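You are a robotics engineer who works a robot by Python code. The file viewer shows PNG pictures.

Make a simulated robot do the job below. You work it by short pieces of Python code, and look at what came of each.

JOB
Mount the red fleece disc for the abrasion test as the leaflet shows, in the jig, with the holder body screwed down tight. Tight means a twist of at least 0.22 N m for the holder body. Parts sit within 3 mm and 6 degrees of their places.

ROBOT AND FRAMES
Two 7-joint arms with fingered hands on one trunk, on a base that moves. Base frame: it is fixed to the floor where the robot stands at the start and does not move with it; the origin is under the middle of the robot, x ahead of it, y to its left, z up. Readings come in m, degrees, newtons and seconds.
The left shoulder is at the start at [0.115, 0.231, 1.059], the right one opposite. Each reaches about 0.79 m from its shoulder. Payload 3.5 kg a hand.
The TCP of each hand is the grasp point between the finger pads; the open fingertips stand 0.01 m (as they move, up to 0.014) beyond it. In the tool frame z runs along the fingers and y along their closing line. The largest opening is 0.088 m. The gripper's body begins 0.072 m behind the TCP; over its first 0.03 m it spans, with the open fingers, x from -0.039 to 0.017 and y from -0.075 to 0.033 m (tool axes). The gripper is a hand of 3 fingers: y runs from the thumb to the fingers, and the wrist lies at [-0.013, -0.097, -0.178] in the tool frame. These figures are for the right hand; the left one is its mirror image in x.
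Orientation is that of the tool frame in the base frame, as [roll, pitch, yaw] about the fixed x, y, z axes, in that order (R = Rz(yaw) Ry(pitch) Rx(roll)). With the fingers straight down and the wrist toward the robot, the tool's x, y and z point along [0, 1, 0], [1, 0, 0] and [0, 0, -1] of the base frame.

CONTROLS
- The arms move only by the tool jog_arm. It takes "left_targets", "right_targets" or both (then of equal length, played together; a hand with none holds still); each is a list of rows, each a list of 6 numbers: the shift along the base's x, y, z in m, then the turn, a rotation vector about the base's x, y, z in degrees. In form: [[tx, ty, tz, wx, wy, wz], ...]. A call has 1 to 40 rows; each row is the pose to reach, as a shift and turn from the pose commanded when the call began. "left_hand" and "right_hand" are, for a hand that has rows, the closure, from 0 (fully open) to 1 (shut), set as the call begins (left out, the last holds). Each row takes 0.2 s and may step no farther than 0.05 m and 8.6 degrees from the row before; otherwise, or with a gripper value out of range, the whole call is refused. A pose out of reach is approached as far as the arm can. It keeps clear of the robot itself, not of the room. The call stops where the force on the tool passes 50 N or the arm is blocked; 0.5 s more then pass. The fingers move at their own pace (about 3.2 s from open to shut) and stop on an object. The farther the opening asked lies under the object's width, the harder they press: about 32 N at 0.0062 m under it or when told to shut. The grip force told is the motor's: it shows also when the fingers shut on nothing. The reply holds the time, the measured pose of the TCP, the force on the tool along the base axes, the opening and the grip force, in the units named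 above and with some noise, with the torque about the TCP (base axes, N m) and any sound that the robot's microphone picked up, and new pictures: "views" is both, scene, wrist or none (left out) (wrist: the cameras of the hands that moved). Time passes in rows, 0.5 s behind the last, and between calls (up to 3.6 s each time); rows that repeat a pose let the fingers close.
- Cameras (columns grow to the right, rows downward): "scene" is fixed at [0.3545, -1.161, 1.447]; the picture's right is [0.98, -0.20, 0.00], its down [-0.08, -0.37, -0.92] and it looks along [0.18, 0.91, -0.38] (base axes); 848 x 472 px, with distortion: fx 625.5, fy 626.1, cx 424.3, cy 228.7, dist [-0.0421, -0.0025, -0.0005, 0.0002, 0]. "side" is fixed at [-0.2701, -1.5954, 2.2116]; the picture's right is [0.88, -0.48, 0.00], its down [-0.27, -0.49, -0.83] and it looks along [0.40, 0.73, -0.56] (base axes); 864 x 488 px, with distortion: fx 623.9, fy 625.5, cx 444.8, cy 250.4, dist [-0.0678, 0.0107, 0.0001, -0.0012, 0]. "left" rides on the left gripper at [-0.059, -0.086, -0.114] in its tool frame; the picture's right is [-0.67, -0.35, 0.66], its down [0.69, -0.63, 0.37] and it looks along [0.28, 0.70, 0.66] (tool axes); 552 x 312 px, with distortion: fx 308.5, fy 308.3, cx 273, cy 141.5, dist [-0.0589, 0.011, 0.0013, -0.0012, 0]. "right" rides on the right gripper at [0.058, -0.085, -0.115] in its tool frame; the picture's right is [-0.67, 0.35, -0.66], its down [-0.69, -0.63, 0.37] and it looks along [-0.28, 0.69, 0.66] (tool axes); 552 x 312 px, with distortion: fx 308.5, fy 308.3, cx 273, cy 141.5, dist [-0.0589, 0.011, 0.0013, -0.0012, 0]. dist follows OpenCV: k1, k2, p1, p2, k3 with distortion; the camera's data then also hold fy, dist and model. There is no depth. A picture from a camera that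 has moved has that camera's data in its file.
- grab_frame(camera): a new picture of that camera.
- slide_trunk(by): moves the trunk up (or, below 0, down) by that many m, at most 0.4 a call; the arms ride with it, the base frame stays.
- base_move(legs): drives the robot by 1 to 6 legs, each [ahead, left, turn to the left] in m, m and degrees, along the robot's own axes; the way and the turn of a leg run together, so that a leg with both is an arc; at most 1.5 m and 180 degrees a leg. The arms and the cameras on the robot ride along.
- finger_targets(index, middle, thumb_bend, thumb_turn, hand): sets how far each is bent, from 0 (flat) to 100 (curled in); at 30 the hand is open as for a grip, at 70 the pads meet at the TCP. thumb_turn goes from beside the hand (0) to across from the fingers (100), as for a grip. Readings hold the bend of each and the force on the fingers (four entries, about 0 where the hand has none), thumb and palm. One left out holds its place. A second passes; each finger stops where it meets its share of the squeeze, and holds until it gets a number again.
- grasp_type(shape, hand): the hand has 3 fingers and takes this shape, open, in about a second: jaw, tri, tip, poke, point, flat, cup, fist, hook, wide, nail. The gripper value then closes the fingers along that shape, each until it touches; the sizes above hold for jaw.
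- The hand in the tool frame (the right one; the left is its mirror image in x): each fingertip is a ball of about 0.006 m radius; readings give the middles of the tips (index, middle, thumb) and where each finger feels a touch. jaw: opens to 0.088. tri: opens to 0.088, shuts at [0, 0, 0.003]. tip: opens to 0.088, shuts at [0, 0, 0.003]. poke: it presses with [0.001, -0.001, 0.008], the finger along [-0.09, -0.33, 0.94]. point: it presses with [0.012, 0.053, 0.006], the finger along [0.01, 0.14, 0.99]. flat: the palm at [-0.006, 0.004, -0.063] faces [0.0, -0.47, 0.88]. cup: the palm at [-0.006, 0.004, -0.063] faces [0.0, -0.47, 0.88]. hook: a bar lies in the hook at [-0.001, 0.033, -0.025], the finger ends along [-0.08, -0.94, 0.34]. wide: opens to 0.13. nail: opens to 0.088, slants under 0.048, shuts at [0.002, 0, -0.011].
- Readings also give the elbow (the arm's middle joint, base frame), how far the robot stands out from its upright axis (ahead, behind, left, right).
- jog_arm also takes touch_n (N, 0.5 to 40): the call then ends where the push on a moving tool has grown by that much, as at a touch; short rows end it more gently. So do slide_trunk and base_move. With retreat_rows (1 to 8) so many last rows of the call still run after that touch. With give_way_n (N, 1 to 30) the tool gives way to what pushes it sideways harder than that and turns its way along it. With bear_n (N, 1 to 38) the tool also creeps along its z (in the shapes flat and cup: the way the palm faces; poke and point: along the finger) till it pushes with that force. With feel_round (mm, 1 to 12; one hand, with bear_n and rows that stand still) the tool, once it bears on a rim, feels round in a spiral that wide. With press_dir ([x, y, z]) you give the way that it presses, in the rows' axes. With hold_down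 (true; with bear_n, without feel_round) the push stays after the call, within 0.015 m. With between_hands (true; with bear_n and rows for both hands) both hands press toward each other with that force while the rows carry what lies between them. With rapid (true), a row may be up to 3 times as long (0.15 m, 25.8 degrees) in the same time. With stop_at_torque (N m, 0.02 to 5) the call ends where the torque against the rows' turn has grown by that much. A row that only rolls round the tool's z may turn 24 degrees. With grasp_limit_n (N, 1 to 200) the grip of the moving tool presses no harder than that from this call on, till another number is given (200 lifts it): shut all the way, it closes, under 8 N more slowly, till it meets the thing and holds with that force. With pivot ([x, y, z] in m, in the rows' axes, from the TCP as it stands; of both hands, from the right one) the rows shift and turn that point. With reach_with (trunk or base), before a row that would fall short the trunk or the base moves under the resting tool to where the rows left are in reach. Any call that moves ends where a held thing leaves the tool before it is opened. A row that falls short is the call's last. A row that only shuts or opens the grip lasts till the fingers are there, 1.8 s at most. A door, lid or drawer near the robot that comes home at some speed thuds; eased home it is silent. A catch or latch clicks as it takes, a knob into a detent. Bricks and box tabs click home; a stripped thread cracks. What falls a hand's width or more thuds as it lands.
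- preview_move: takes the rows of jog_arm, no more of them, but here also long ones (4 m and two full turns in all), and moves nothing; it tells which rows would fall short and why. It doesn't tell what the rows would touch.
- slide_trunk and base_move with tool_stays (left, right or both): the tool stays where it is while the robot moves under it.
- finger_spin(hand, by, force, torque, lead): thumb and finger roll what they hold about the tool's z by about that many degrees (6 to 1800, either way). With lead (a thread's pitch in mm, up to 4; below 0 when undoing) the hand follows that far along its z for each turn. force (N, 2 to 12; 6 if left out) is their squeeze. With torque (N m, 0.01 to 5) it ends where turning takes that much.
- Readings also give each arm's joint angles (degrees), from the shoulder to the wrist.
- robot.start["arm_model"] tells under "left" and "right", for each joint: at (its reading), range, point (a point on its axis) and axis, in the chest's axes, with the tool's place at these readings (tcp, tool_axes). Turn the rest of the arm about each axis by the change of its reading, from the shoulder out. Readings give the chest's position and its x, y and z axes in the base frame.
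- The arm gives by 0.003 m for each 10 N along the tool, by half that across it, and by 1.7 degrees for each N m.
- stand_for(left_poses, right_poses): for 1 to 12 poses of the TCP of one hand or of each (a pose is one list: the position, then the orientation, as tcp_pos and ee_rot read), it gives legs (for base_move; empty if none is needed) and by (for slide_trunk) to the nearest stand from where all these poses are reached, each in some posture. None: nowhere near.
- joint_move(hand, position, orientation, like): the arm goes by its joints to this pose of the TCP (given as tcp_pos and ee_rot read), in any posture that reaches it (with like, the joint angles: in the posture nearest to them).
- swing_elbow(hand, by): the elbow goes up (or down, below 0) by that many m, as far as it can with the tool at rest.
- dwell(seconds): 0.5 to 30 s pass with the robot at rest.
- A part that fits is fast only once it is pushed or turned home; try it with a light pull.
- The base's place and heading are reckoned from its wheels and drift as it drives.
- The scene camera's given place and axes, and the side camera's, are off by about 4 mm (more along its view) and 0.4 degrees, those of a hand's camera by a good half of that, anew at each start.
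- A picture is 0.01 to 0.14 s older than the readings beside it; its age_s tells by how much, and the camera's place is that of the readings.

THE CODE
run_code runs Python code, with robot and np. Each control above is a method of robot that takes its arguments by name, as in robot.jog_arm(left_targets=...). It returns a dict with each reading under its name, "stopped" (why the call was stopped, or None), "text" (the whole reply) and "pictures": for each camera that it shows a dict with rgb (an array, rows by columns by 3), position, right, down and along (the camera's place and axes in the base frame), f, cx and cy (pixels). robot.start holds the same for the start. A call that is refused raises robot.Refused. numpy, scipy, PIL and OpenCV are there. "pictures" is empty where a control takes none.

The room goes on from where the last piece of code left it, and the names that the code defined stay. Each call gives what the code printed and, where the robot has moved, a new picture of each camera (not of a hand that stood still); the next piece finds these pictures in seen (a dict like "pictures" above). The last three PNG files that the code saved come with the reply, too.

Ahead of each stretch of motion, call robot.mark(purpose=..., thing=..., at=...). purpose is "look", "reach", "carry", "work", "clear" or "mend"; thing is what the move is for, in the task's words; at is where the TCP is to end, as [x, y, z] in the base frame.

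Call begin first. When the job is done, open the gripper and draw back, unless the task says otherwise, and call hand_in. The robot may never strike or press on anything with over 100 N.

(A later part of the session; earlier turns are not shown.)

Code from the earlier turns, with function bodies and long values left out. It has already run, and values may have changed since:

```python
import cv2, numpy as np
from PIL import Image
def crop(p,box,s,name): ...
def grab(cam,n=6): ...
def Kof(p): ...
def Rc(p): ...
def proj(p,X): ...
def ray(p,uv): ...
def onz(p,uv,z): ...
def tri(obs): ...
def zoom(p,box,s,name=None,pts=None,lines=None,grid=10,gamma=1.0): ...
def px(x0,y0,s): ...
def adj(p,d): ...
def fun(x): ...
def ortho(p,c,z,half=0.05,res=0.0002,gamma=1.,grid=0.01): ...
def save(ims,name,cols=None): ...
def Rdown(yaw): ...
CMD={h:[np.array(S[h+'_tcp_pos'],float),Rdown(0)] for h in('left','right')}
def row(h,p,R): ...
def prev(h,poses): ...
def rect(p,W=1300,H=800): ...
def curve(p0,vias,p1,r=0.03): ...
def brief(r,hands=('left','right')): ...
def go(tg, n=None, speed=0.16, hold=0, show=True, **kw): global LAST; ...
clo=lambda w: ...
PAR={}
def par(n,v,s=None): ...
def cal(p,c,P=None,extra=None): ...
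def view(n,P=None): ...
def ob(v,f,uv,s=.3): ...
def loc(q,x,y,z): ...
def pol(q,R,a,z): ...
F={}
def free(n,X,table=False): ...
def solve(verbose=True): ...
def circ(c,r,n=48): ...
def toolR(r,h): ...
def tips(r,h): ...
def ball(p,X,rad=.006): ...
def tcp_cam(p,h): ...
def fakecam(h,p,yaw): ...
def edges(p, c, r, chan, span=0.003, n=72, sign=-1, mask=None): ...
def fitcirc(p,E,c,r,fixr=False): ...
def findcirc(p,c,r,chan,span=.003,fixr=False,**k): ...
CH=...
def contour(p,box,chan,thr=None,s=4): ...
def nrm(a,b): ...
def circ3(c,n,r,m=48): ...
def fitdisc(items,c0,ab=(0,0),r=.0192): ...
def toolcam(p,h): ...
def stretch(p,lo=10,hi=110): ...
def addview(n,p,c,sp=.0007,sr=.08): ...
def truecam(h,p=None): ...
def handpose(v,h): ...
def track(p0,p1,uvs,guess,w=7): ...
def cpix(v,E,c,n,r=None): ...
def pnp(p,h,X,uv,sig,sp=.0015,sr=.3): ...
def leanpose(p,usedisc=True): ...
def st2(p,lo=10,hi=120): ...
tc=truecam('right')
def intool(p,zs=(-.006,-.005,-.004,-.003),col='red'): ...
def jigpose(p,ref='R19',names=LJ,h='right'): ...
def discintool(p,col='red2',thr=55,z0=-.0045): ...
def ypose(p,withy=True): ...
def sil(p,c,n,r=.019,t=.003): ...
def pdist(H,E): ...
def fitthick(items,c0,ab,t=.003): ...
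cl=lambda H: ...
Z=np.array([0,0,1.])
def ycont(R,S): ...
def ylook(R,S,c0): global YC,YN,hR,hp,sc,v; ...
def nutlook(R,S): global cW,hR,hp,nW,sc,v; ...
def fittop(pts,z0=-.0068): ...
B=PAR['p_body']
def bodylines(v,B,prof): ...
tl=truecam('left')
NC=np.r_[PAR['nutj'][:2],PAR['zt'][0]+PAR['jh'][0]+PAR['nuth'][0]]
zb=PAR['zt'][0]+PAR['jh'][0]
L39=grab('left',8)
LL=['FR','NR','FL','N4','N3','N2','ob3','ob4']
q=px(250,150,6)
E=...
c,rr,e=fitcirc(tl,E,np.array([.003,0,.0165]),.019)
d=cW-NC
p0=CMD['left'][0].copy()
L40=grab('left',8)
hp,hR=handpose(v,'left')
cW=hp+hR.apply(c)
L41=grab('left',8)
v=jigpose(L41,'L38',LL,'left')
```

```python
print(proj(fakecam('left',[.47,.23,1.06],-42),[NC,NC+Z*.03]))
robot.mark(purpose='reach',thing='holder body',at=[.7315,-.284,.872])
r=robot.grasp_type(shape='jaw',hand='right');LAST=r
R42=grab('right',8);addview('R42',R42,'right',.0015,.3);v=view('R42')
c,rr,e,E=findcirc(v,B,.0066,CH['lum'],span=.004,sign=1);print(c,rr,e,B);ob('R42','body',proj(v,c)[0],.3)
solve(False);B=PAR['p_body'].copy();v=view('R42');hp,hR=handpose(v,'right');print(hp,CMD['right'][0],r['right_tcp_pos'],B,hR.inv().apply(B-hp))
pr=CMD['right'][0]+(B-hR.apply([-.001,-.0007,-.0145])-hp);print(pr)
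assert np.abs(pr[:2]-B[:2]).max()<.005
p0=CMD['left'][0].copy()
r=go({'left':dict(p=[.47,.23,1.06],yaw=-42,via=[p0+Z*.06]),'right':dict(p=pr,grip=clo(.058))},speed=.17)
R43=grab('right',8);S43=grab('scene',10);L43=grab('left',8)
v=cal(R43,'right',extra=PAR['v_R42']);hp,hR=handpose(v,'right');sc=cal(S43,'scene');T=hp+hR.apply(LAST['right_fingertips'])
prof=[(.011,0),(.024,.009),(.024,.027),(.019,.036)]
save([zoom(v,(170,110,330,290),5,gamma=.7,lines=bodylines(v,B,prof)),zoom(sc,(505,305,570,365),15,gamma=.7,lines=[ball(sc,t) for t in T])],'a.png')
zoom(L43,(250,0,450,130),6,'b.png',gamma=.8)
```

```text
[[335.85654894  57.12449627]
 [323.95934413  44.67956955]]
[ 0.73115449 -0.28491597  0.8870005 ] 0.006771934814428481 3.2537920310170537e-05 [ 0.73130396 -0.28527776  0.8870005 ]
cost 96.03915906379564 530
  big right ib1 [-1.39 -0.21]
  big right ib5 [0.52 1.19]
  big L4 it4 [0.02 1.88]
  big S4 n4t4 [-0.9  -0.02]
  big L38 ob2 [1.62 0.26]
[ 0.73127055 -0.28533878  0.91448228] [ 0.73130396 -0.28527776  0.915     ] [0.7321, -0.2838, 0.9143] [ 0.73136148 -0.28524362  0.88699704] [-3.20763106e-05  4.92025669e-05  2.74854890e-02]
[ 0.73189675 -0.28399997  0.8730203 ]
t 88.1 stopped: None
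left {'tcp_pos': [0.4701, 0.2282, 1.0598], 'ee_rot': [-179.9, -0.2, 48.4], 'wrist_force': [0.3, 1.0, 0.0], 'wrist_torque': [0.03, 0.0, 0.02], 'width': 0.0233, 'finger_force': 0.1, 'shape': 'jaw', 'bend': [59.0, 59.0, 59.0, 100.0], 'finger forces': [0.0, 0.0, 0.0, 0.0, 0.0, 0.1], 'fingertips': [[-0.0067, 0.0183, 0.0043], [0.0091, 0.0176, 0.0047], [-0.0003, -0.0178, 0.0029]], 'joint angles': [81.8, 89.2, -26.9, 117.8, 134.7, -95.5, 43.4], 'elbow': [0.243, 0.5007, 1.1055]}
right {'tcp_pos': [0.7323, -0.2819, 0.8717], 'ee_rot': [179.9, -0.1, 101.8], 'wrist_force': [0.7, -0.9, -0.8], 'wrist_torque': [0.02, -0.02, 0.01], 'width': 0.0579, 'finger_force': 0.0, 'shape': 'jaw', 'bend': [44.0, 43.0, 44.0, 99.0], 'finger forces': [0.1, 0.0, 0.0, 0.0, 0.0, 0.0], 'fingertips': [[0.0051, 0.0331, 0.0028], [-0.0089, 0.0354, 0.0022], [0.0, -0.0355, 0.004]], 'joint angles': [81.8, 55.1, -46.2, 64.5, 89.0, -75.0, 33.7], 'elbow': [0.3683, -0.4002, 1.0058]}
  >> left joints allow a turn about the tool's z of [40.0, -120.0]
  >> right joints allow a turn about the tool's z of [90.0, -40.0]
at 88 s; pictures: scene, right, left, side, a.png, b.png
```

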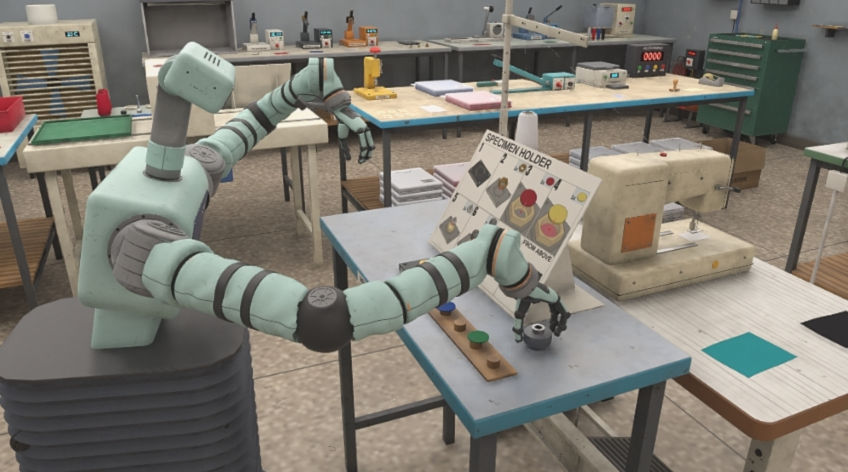

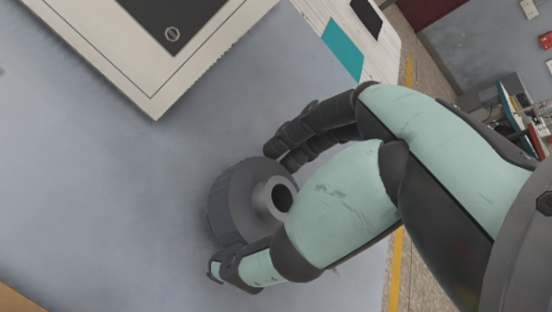

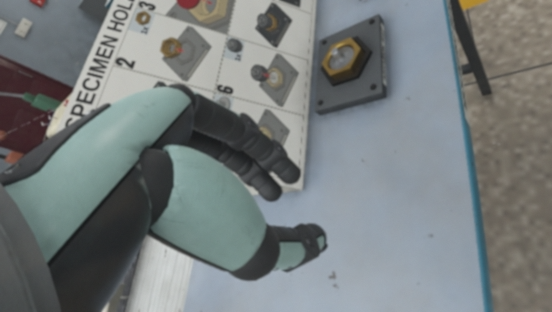

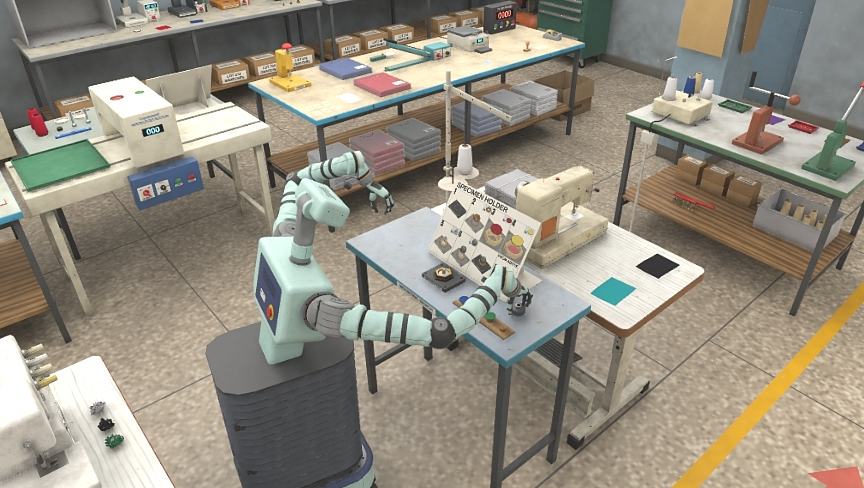

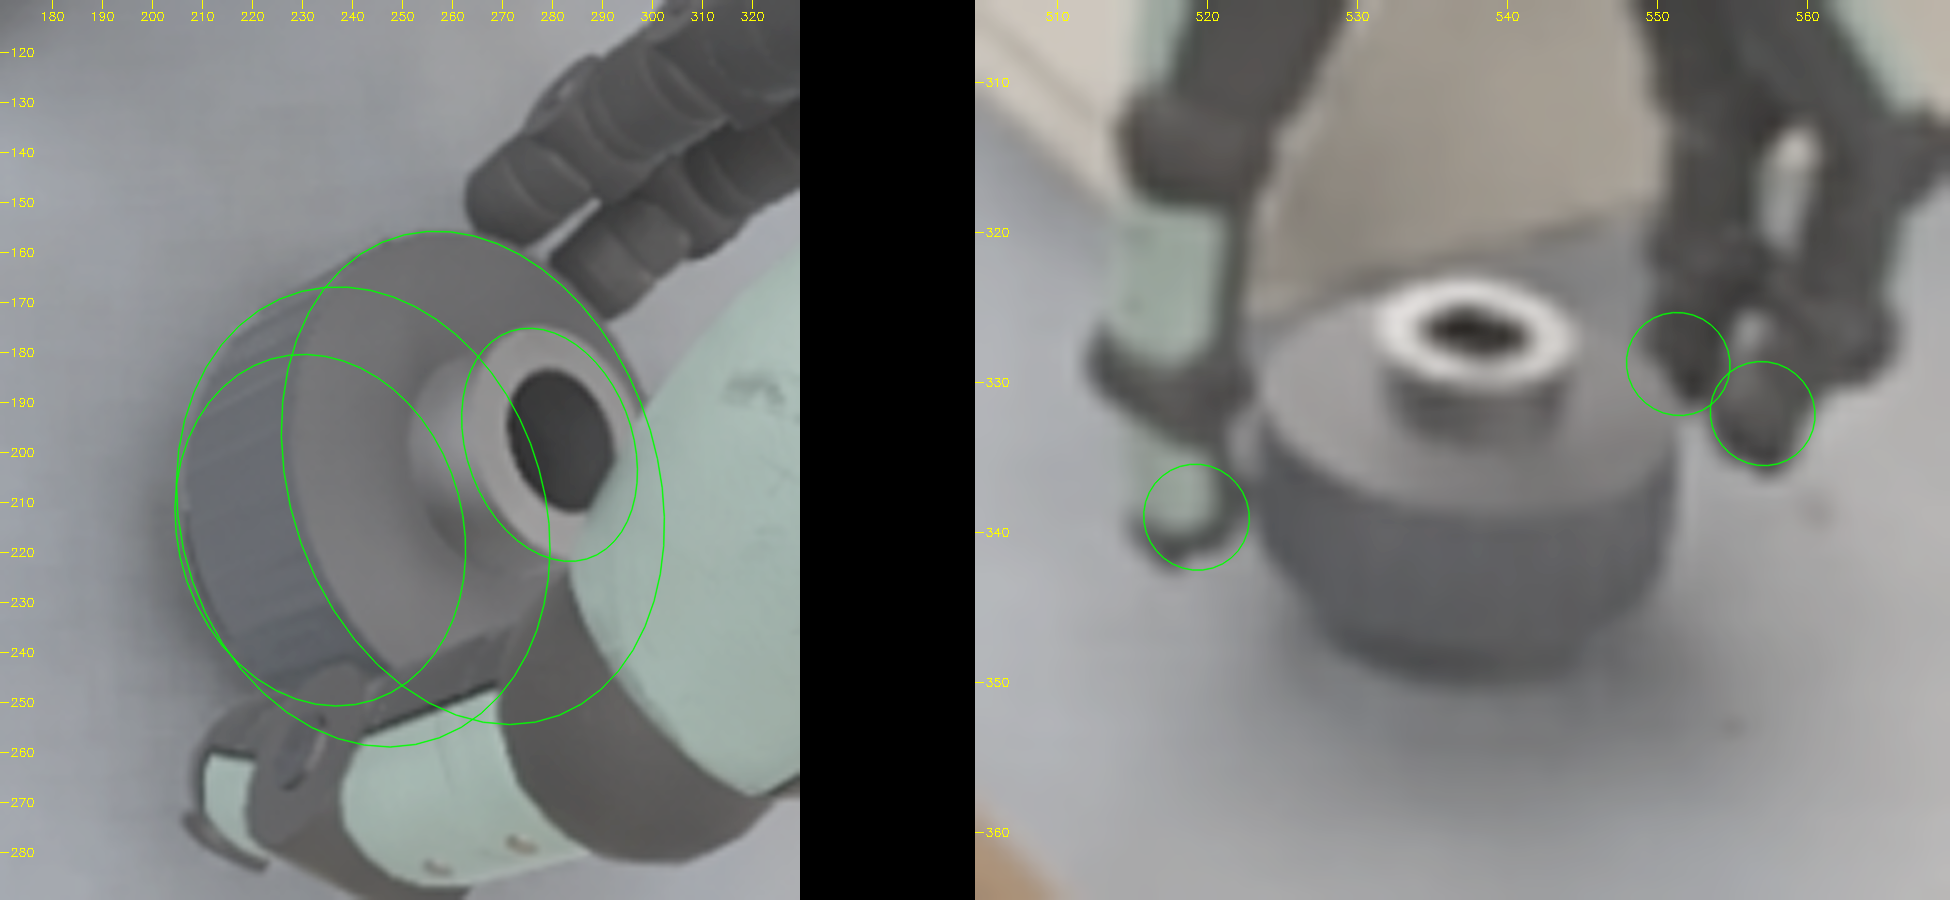

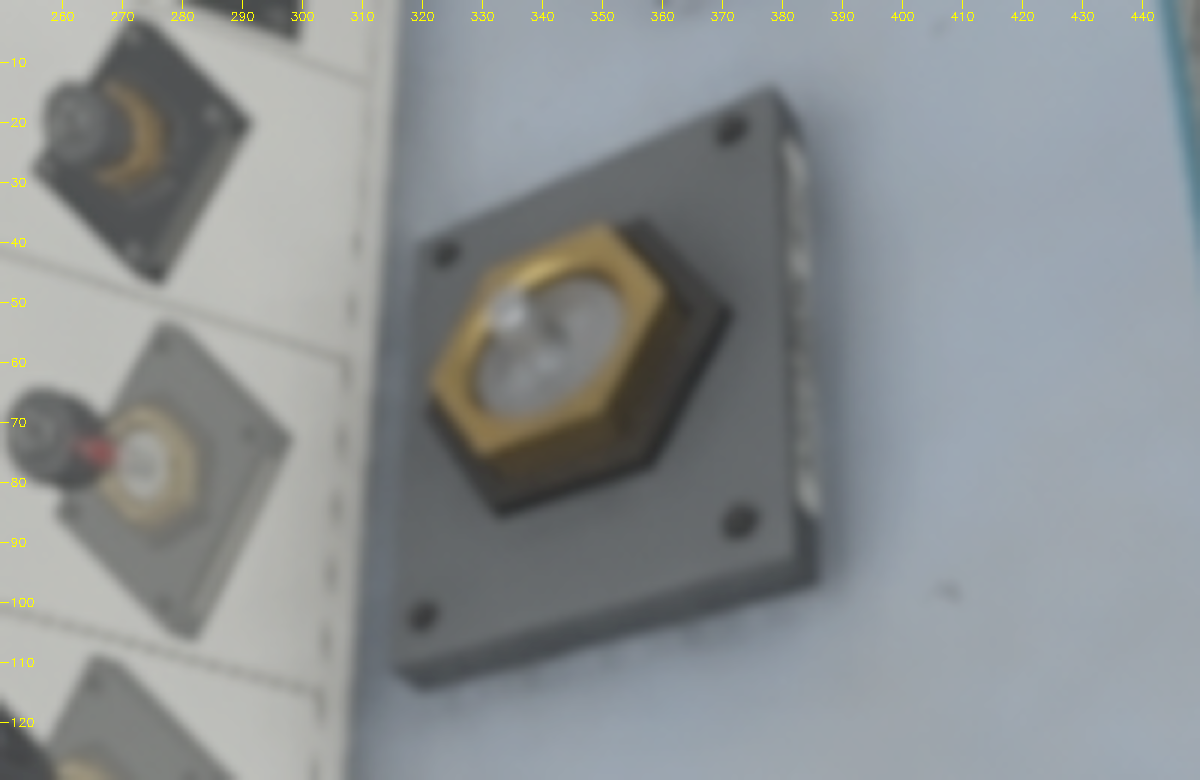

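```python
pr=grab('right',6); ps=grab('scene',4); pl_=grab('left',4)
Image.fromarray(cv2.resize(pr['rgb'],None,fx=2,fy=2,interpolation=cv2.INTER_CUBIC)).save('a.png')
Image.fromarray(cv2.resize(ps['rgb'],None,fx=2,fy=2,interpolation=cv2.INTER_CUBIC)).save('b.png')
Image.fromarray(cv2.resize(pl_['rgb'],None,fx=2,fy=2,interpolation=cv2.INTER_CUBIC)).save('c.png')
P=[0.6039,0.0055,0.90]
r=prev('right',[((0.73,-0.284,0.93),12),((0.64,-0.24,0.945),40),((0.604,0.0055,0.94),100),(P,100),(P,120),(P,135),(P,90),(P,45),(P,0),(P,-30),(P,-45),(P,-60),(P,-75),(P,-90)])
```

```text
right hand would fall short: row 14 (row 14: the arm would meet the robot's body; short by 0.0 m and 14.0 degrees; the last pose is in reach with the trunk moved by -0.05 m; with reach_with the robot looks for a place from which the rows are in reach)
right fingertips at the last pose, as now bent (base frame): [[0.61, -0.027, 0.896], [0.596, -0.028, 0.896], [0.605, 0.043, 0.896]]
at 88 s; pictures: scene, side, a.png, b.png, c.png
```

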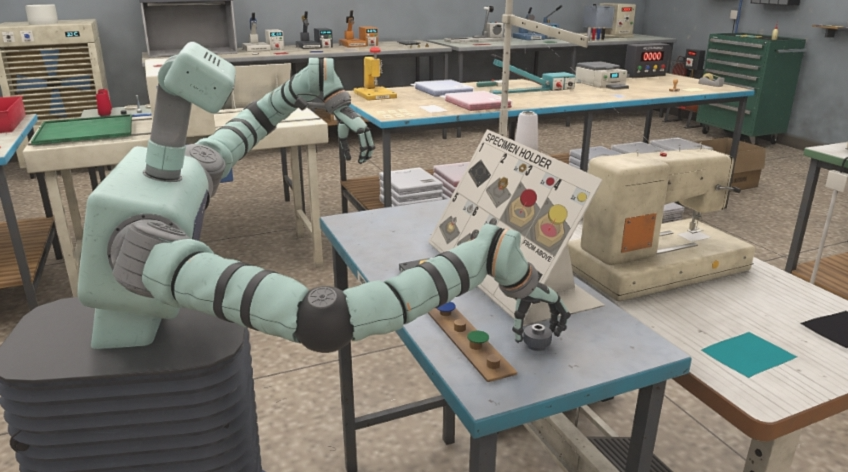

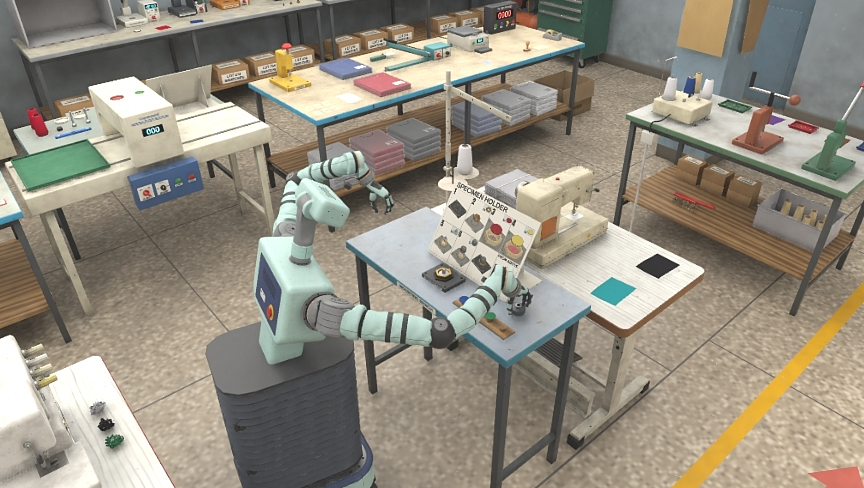

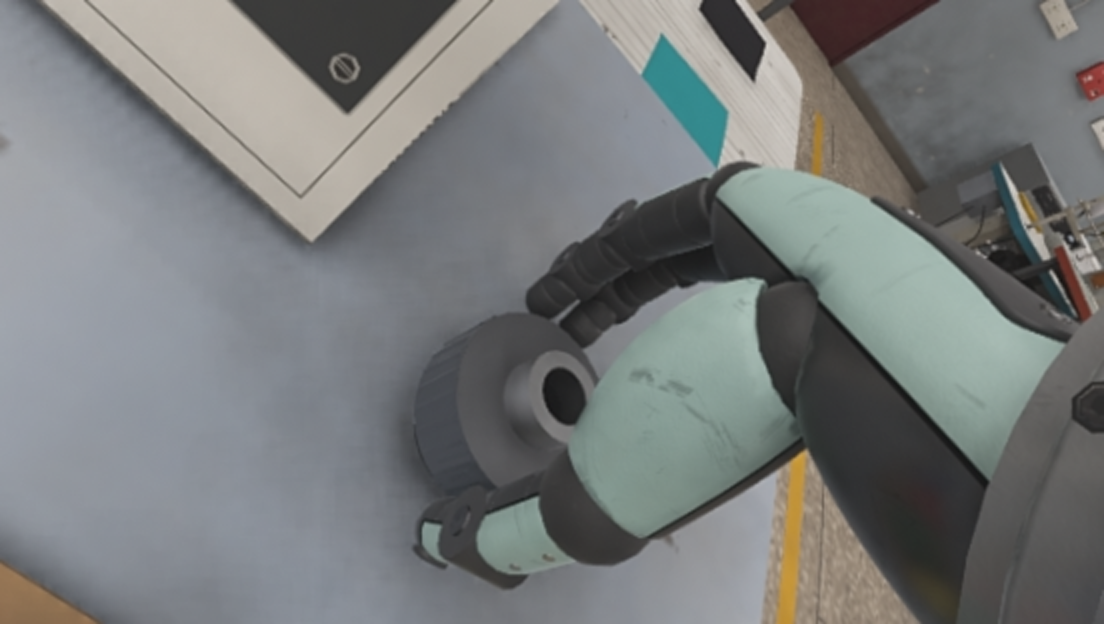

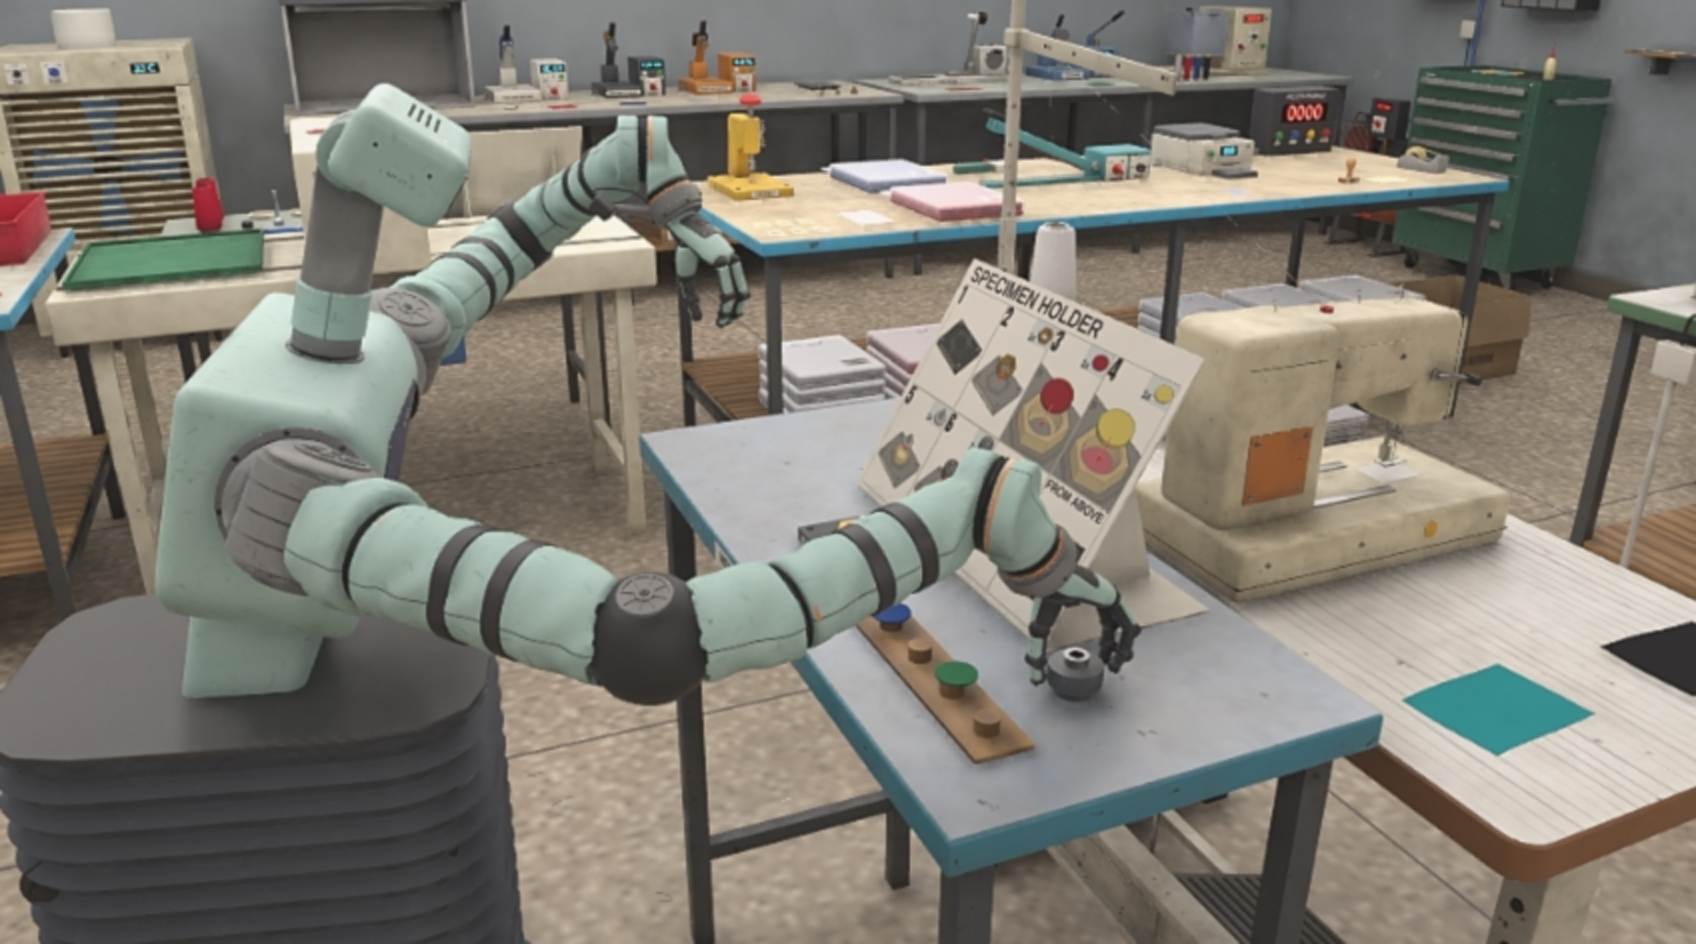

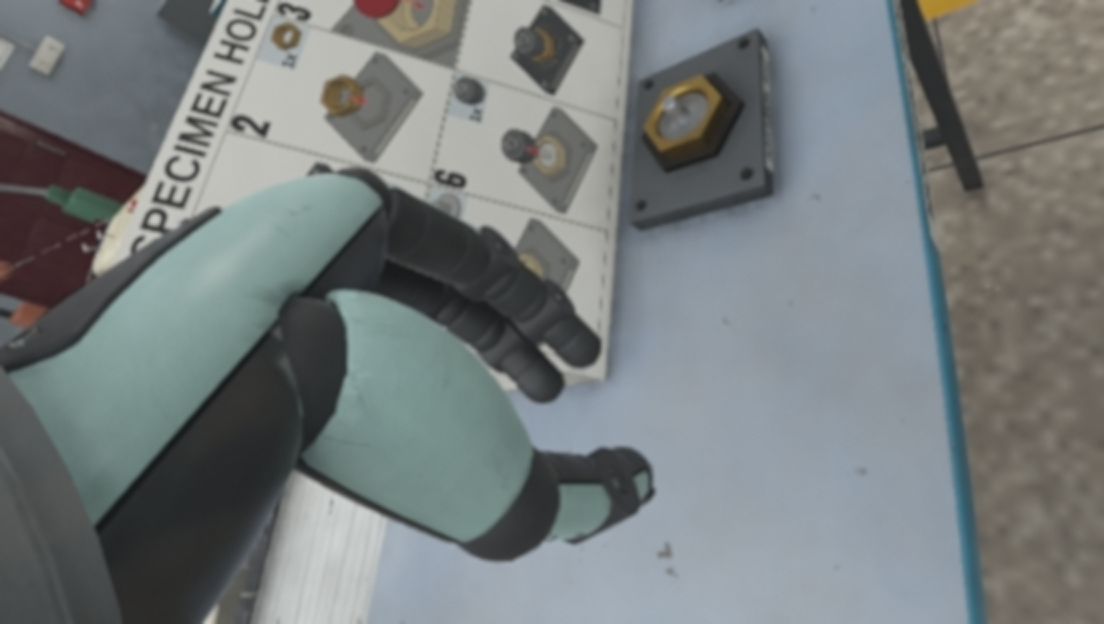

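```python
robot.mark(purpose='reach',thing='holder body',at=[float(v) for v in CMD['right'][0]])
r=robot.jog_arm(right_targets=[[0,0,0,0,0,0]],right_hand=1.0,grasp_limit_n=18);LAST=r
brief(r,['right'])
pr=grab('right',6)
tcp=dict(tc);tcp['rgb']=pr['rgb']
c,rr,e,E=findcirc(tcp,[-0.001,-0.0007,-0.0145],.0066,CH['lum'],span=.004,sign=1)
print(c,rr,e)
zoom(tcp,(190,130,330,300),6,name='a.png',lines=[proj(tcp,circ([c[0],c[1],c[2]+d],r_)) for r_,d in [(.0067,0)]+prof],gamma=.7);
```

```text
t 89.6 stopped: None
right {'tcp_pos': [0.7323, -0.282, 0.8717], 'ee_rot': [179.9, -0.1, 101.8], 'wrist_force': [0.6, -0.9, 1.0], 'mean force': [0.07, 0.2, 0.12], 'wrist_torque': [-0.01, -0.03, 0.01], 'width': 0.0387, 'finger_force': 18.4, 'shape': 'jaw', 'bend': [53.0, 52.0, 54.0, 100.0], 'finger forces': [10.2, 6.3, 0.0, 0.0, 17.3, 0.1], 'fingertips': [[0.0052, 0.0254, 0.0028], [-0.0104, 0.0258, 0.0029], [0.0013, -0.0271, 0.003]], 'touch': [[0.0028, 0.0215, 0.0031], [-0.0103, 0.0229, 0.0033], [0.0002, -0.0227, 0.002]], 'joint angles': [81.8, 55.1, -46.1, 64.5, 89.0, -75.0, 33.7], 'elbow': [0.3683, -0.4002, 1.0058]}
  >> right joints allow a turn about the tool's z of [90.0, -40.0]
[-0.00297232 -0.00014755 -0.0145    ] 0.006736895147459852 4.723838341955241e-05
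at 90 s; pictures: scene, right, side, a.png
```

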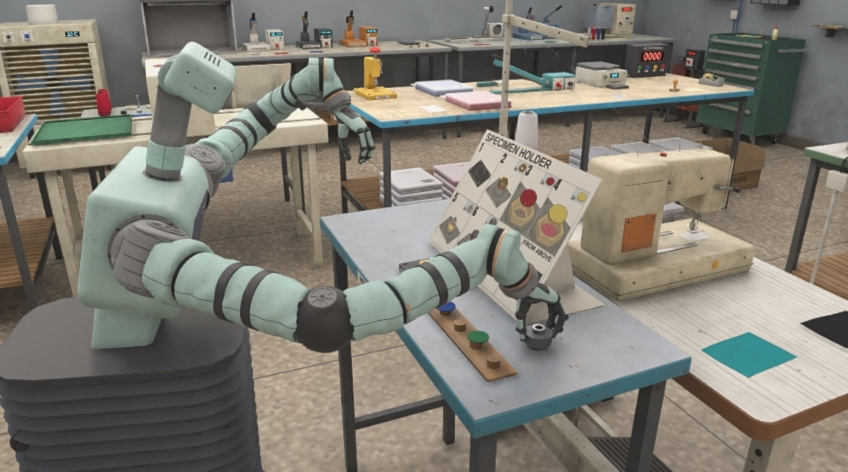

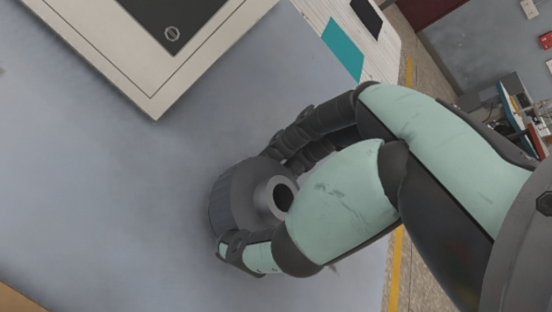

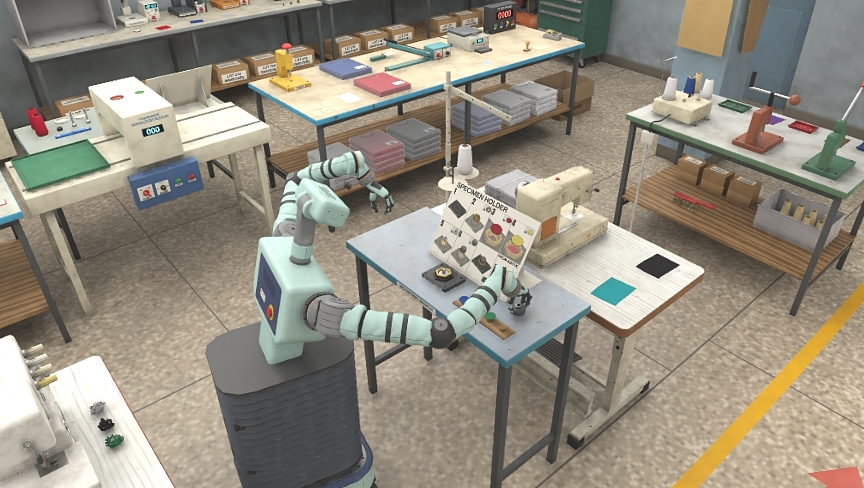

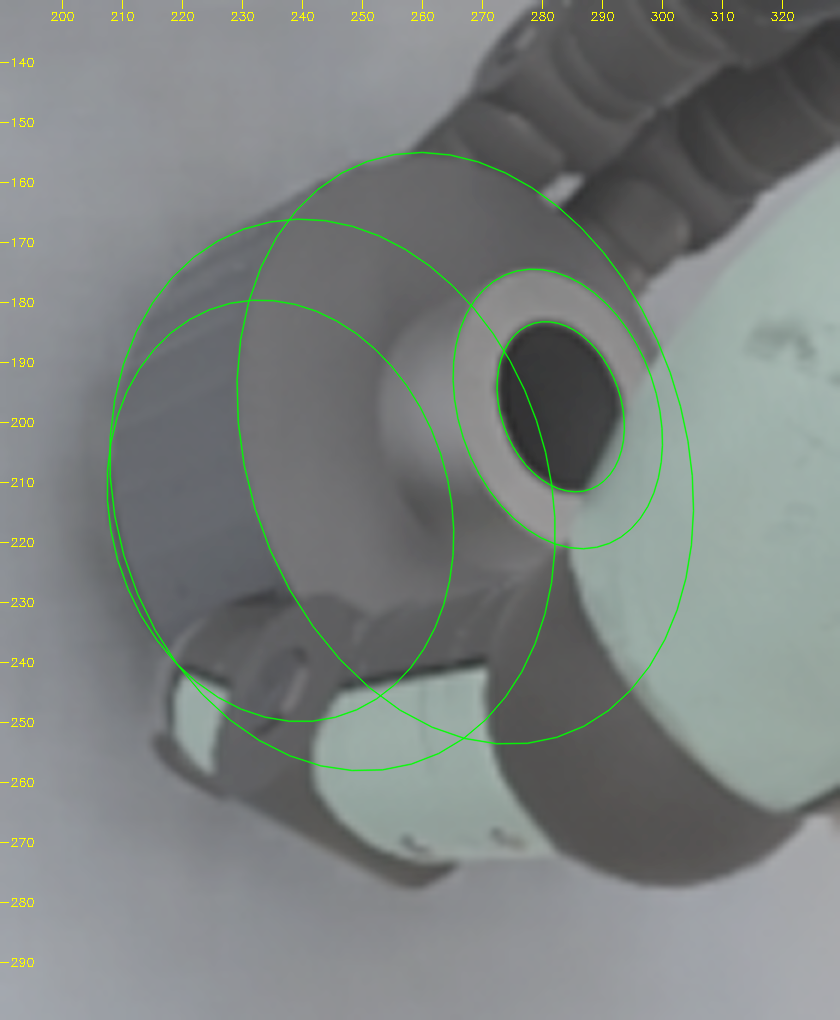

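```python
BT=np.array([-0.0025,-0.0005,0.])
Y0=115
p=np.array([NC[0]-0.0006,NC[1]-0.0008,0.928])-Rdown(Y0).apply(BT)
via=[(0.730,-0.284,0.915),(0.655,-0.245,0.95),(0.606,-0.07,0.95)]
f,L=curve(CMD['right'][0],via,p)
print(np.round([f(u) for u in np.linspace(0,1,21)],4),L)
```

```text
[[ 0.7319 -0.284   0.873 ]
 [ 0.731  -0.284   0.8922]
 [ 0.7258 -0.2817  0.9101]
 [ 0.7129 -0.2751  0.9224]
 [ 0.6974 -0.2671  0.9302]
 [ 0.6817 -0.2589  0.9375]
 [ 0.6668 -0.249   0.9442]
 [ 0.6549 -0.2348  0.9485]
 [ 0.6473 -0.2173  0.95  ]
 [ 0.6421 -0.1989  0.95  ]
 [ 0.6369 -0.1804  0.95  ]
 [ 0.6318 -0.162   0.95  ]
 [ 0.6266 -0.1435  0.95  ]
 [ 0.6214 -0.1251  0.95  ]
 [ 0.6163 -0.1066  0.95  ]
 [ 0.6113 -0.0881  0.9497]
 [ 0.6074 -0.0695  0.9478]
 [ 0.6048 -0.0509  0.9441]
 [ 0.6034 -0.0325  0.9389]
 [ 0.6021 -0.0142  0.9334]
 [ 0.6008  0.0041  0.928 ]] 0.38314094873407323
at 90 s; pictures: none, as the robot has not moved
```

```python
robot.mark(purpose='carry',thing='holder body',at=[float(p[0]),float(p[1]),0.902])
r=go({'right':dict(p=p,yaw=Y0,via=via)},n=22)
pr=grab('right',8); pl_=grab('left',8); ps=grab('scene',6); pd_=grab('side',6)
tcp=dict(tc);tcp['rgb']=pr['rgb']
c,rr,e,E=findcirc(tcp,[-0.003,-0.0001,-0.0145],.0066,CH['lum'],span=.004,sign=1)
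print(c,rr,e)
v=cal(pr,'right')
names=[k for k in F]
print(names)
LM=['NL','FL','FR','NR']+['N%d'%i for i in range(6)]
zoom(v,(60,80,340,312),4,name='a.png',pts=proj(v,[F[n](PAR) for n in LM]),gamma=.7);
zoom(pl_,(270,0,430,130),7,name='b.png',gamma=.7);
```

```text
t 94.9 stopped: None
right {'tcp_pos': [0.6008, 0.0044, 0.9267], 'ee_rot': [179.7, 0.0, -155.4], 'wrist_force': [0.0, 0.3, -1.7], 'wrist_torque': [0.01, -0.01, -0.04], 'width': 0.0364, 'finger_force': 18.2, 'shape': 'jaw', 'bend': [53.0, 52.0, 55.0, 100.0], 'finger forces': [10.5, 6.3, 0.1, 0.0, 17.2, 0.0], 'fingertips': [[0.0055, 0.0252, 0.0042], [-0.0091, 0.0265, 0.0027], [0.0013, -0.0271, 0.003]], 'touch': [[0.0038, 0.0223, 0.0038], [-0.0101, 0.0222, 0.0023], [0.001, -0.0227, 0.003]], 'joint angles': [97.8, 24.4, -42.1, 49.4, 140.2, -117.9, -28.3], 'elbow': [0.4167, -0.2334, 1.0324]}
  >> right joints allow a turn about the tool's z of [190.0, -20.0]
[-0.00251866 -0.00059619 -0.0145    ] 0.006629411109527203 7.071481354234627e-05
['NL', 'cNL', 'bNL', 'FL', 'cFL', 'bFL', 'FR', 'cFR', 'bFR', 'NR', 'cNR', 'bNR', 'nt0', 'nb0', 'ot0', 'ob0', 'ib0', 'nt1', 'nb1', 'ot1', 'ob1', 'ib1', 'nt2', 'nb2', 'ot2', 'ob2', 'ib2', 'nt3', 'nb3', 'ot3', 'ob3', 'ib3', 'nt4', 'nb4', 'ot4', 'ob4', 'ib4', 'nt5', 'nb5', 'ot5', 'ob5', 'ib5', 'stem', 'ins', 'sp1', 'sp2', 'blue', 'red', 'green', 'yellow', 'sp3', 'sp4', 'body', 'lfR', 'brdNL', 'sp6', 'n4t0', 'n4b0', 'it0', 'n4t1', 'n4b1', 'it1', 'n4t2', 'n4b2', 'it2', 'n4t3', 'n4b3', 'it3', 'n4t4', 'n4b4', 'it4', 'n4t5', 'n4b5', 'it5', 'n4c', 'tip7_0', 'tip7_1', 'brdB', 'lean', 'N0', 'N1', 'N2', 'N3', 'N4', 'N5', 'brdNR', 'brdFR']
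at 95 s; pictures: scene, right, side, a.png, b.png
```

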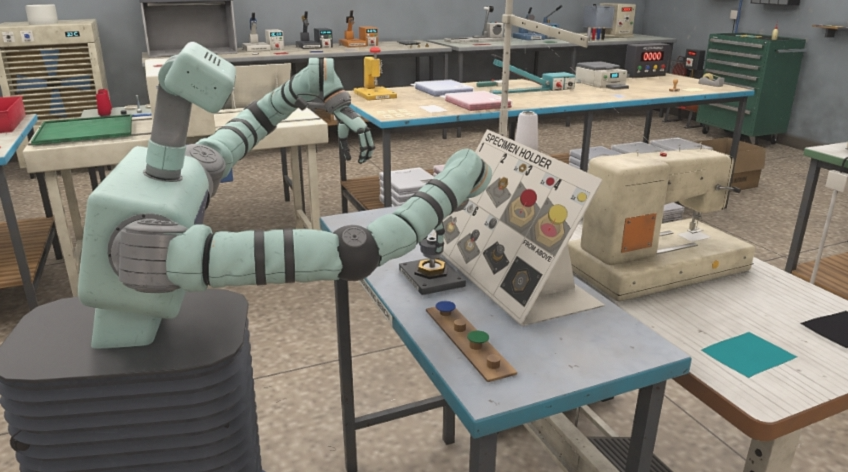

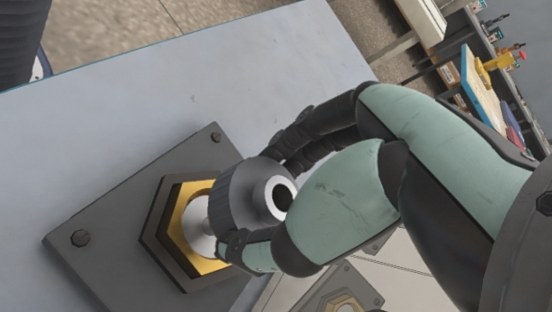

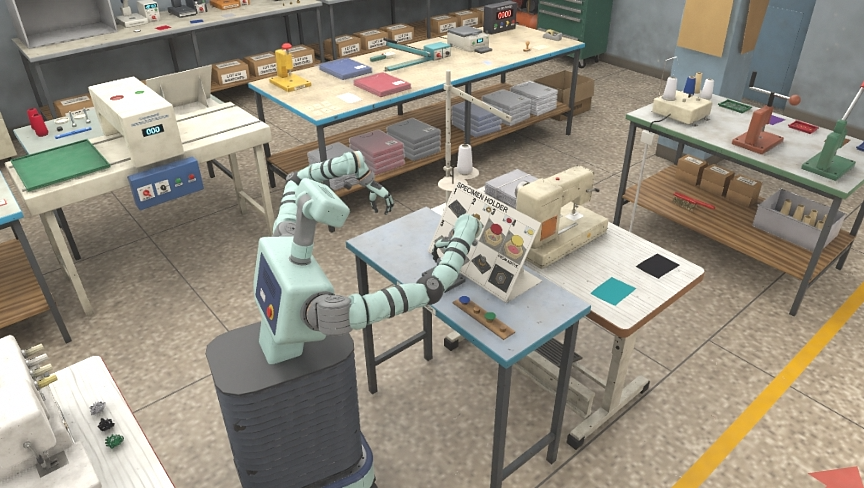

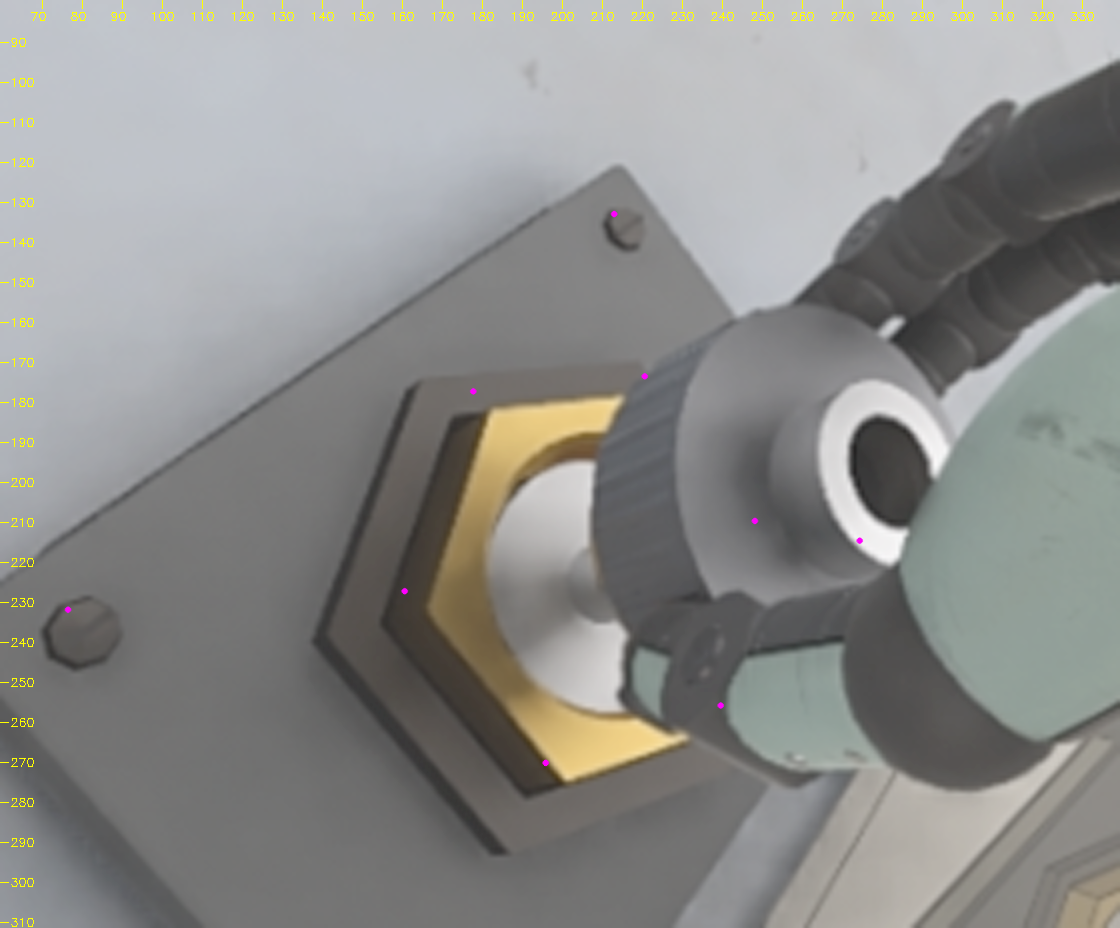

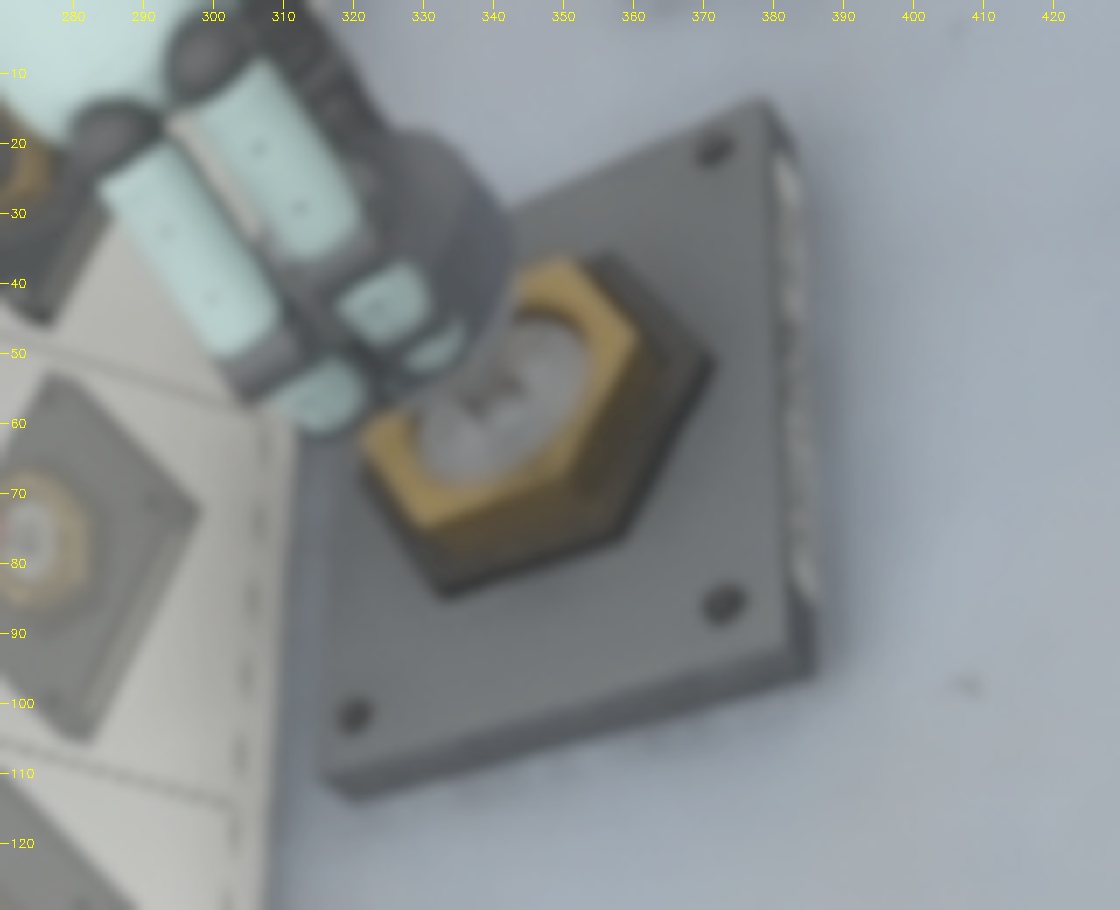

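```python
for n in LM+['ot%d'%i for i in range(6)]+['ob%d'%i for i in range(6)]+['cNL']: print(n,np.round(F[n](PAR),4),np.round(proj(v,F[n](PAR))[0],1))
ims=[zoom(pr,(u-12,w-12,u+12,w+12),14,grid=5,gamma=.7) for u,w in [(215,136),(80,237),(182,182),(166,231),(201,275),(163,175),(140,239),(186,293)]]
save(ims,'a.png',4)
```

```text
NL [0.5541 0.0499 0.8668] [213.1 133. ]
FL [0.6303 0.0662 0.8668] [274.4 214.7]
FR [ 0.6529 -0.039   0.8668] [176.2 345.6]
NR [ 0.5768 -0.0553  0.8668] [ 76.5 231.9]
N0 [0.6335 0.0118 0.8809] [239.7 255.9]
N1 [0.6132 0.0344 0.8809] [248.2 209.7]
N2 [0.5836 0.0281 0.8809] [220.7 173.6]
N3 [ 5.742e-01 -7.000e-04  8.809e-01] [177.8 177.4]
N4 [ 0.5945 -0.0233  0.8809] [160.7 227.3]
N5 [ 0.6241 -0.017   0.8809] [195.9 270.2]
ot0 [0.6416 0.0136 0.872 ] [239.3 267.3]
ot1 [0.6155 0.0425 0.872 ] [249.6 210.1]
ot2 [0.5774 0.0343 0.872 ] [216.  166.1]
ot3 [ 0.5654 -0.0027  0.872 ] [161.7 169.9]
ot4 [ 0.5916 -0.0316  0.872 ] [137.8 233.1]
ot5 [ 0.6297 -0.0235  0.872 ] [183.6 287.5]
ob0 [0.6416 0.0136 0.8661] [234.  268.2]
ob1 [0.6155 0.0425 0.8661] [244.7 211.9]
ob2 [0.5774 0.0343 0.8661] [211.5 168.7]
ob3 [ 0.5654 -0.0027  0.8661] [157.8 172.8]
ob4 [ 0.5916 -0.0316  0.8661] [133.9 234.9]
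ob5 [ 0.6297 -0.0235  0.8661] [178.8 288. ]
cNL [0.542  0.0577 0.8661] [212.8 116.4]
at 95 s; pictures: a.png
```

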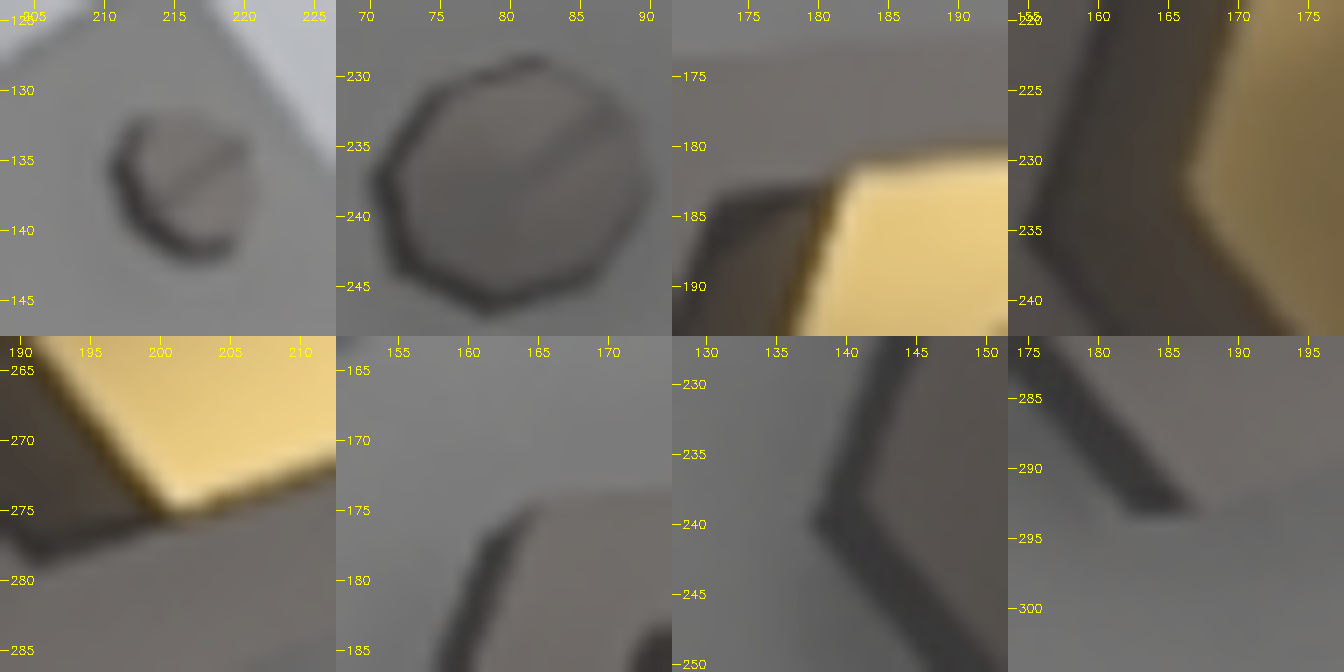

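```python
O={'NL':(216.6,136.1),'NR':(81.2,237.2),'N3':(181.9,181.4),'N4':(166.1,231.9),'N5':(200.8,275.7),'ob3':(161.0,176.9),'ob4':(137.3,239.9),'ob5':(182.5,293.5),'cNL':(214.6,120.0)}
for use in [list(O),['NL','NR','ob3','ob4','ob5','cNL'],['N3','N4','N5','NL','NR']]:
    v=pnp(pr,'right',[F[n](PAR) for n in use],[O[n] for n in use],.4)
    T,R=handpose(v,'right');print('TCP',T.round(4),R.as_euler('xyz',degrees=True).round(2),'true-CMD',((T-CMD['right'][0])*1000).round(1))
    top=T+R.apply(c);print(' body top',top.round(4),'bottom',(T+R.apply(c+[0,0,.036])).round(4))
    X=onz(v,[O['N3'],O['N4'],O['N5']],NC[2]);print(' nut shift',((X-np.array([F[n](PAR) for n in['N3','N4','N5']]))*1000).round(1).tolist())
v=pnp(pr,'right',[F[n](PAR) for n in O],[O[n] for n in O],.4);T,R=handpose(v,'right');top=T+R.apply(c)
vl=jigpose(pl_,'L38',LL,'left')
nl=lambda v:[proj(v,circ(NC,.0212)),proj(v,circ([NC[0],NC[1],zb+.0105],.005)),proj(v,[F['N%d'%(i%6)](PAR) for i in range(7)])]
a=zoom(v,(140,140,310,300),6,lines=nl(v)+bodylines(v,top,prof),gamma=.7)
b=zoom(vl,(295,5,375,90),12,lines=nl(vl)+bodylines(vl,top,prof),gamma=.7)
save([a,b],'a.png')
vs=cal(ps,'scene')
save([zoom(vs,(405,222,460,282),14,lines=nl(vs)+bodylines(vs,top,prof),gamma=.7),zoom(vs,(405,222,460,282),14,gamma=.7)],'b.png')
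```

```text
pnp [-2.6 -0.7 -2.   3.5  3.4  1.7] res [0.3 0.7 0.2 1.1 0.4 0.4 0.6 0.5 1.4]
TCP [0.6017 0.0053 0.9258] [ 1.7942e+02 -1.3000e-01 -1.5532e+02] true-CMD [ 0.9  1.2 -2.2]
 body top [0.6043 0.0057 0.9403] bottom [0.6041 0.006  0.9043]
 nut shift [[-0.1, 0.1, -0.0], [0.1, 0.6, -0.0], [0.3, 0.1, -0.0]]
pnp [-2.7 -0.2 -0.8 -0.2  2.9  1.3] res [0.6 0.9 0.2 0.3 0.6 1.1]
TCP [0.6018 0.0053 0.9265] [ 179.63   -0.19 -155.35] true-CMD [ 1.   1.2 -1.5]
 body top [0.6044 0.0058 0.941 ] bottom [0.6042 0.006  0.905 ]
 nut shift [[-0.1, 0.4, -0.0], [0.3, 0.9, -0.0], [0.6, 0.4, -0.0]]
pnp [-2.9 -0.3 -1.5 -0.6  2.8  0.3] res [0.3 0.6 0.7 0.1 0. ]
TCP [0.6017 0.0052 0.9258] [ 179.65   -0.19 -155.41] true-CMD [ 0.9  1.  -2.2]
 body top [0.6043 0.0056 0.9403] bottom [0.6041 0.0058 0.9043]
 nut shift [[-0.1, -0.2, -0.0], [0.1, 0.4, -0.0], [0.3, -0.2, -0.0]]
pnp [-2.6 -0.7 -2.   3.5  3.4  1.7] res [0.3 0.7 0.2 1.1 0.4 0.4 0.6 0.5 1.4]
pnp [-0.3  0.1 -1.   0.8  1.3 -2.5] res [1.5 0.5 1.1 0.5 0.9 0.4 1.  1.7]
pnp [-0.3  0.1 -0.9  0.7  1.4 -2.3] res [0.6 0.5 1.  0.5 0.9 0.5 1.  0.8]
at 95 s; pictures: b.png
```

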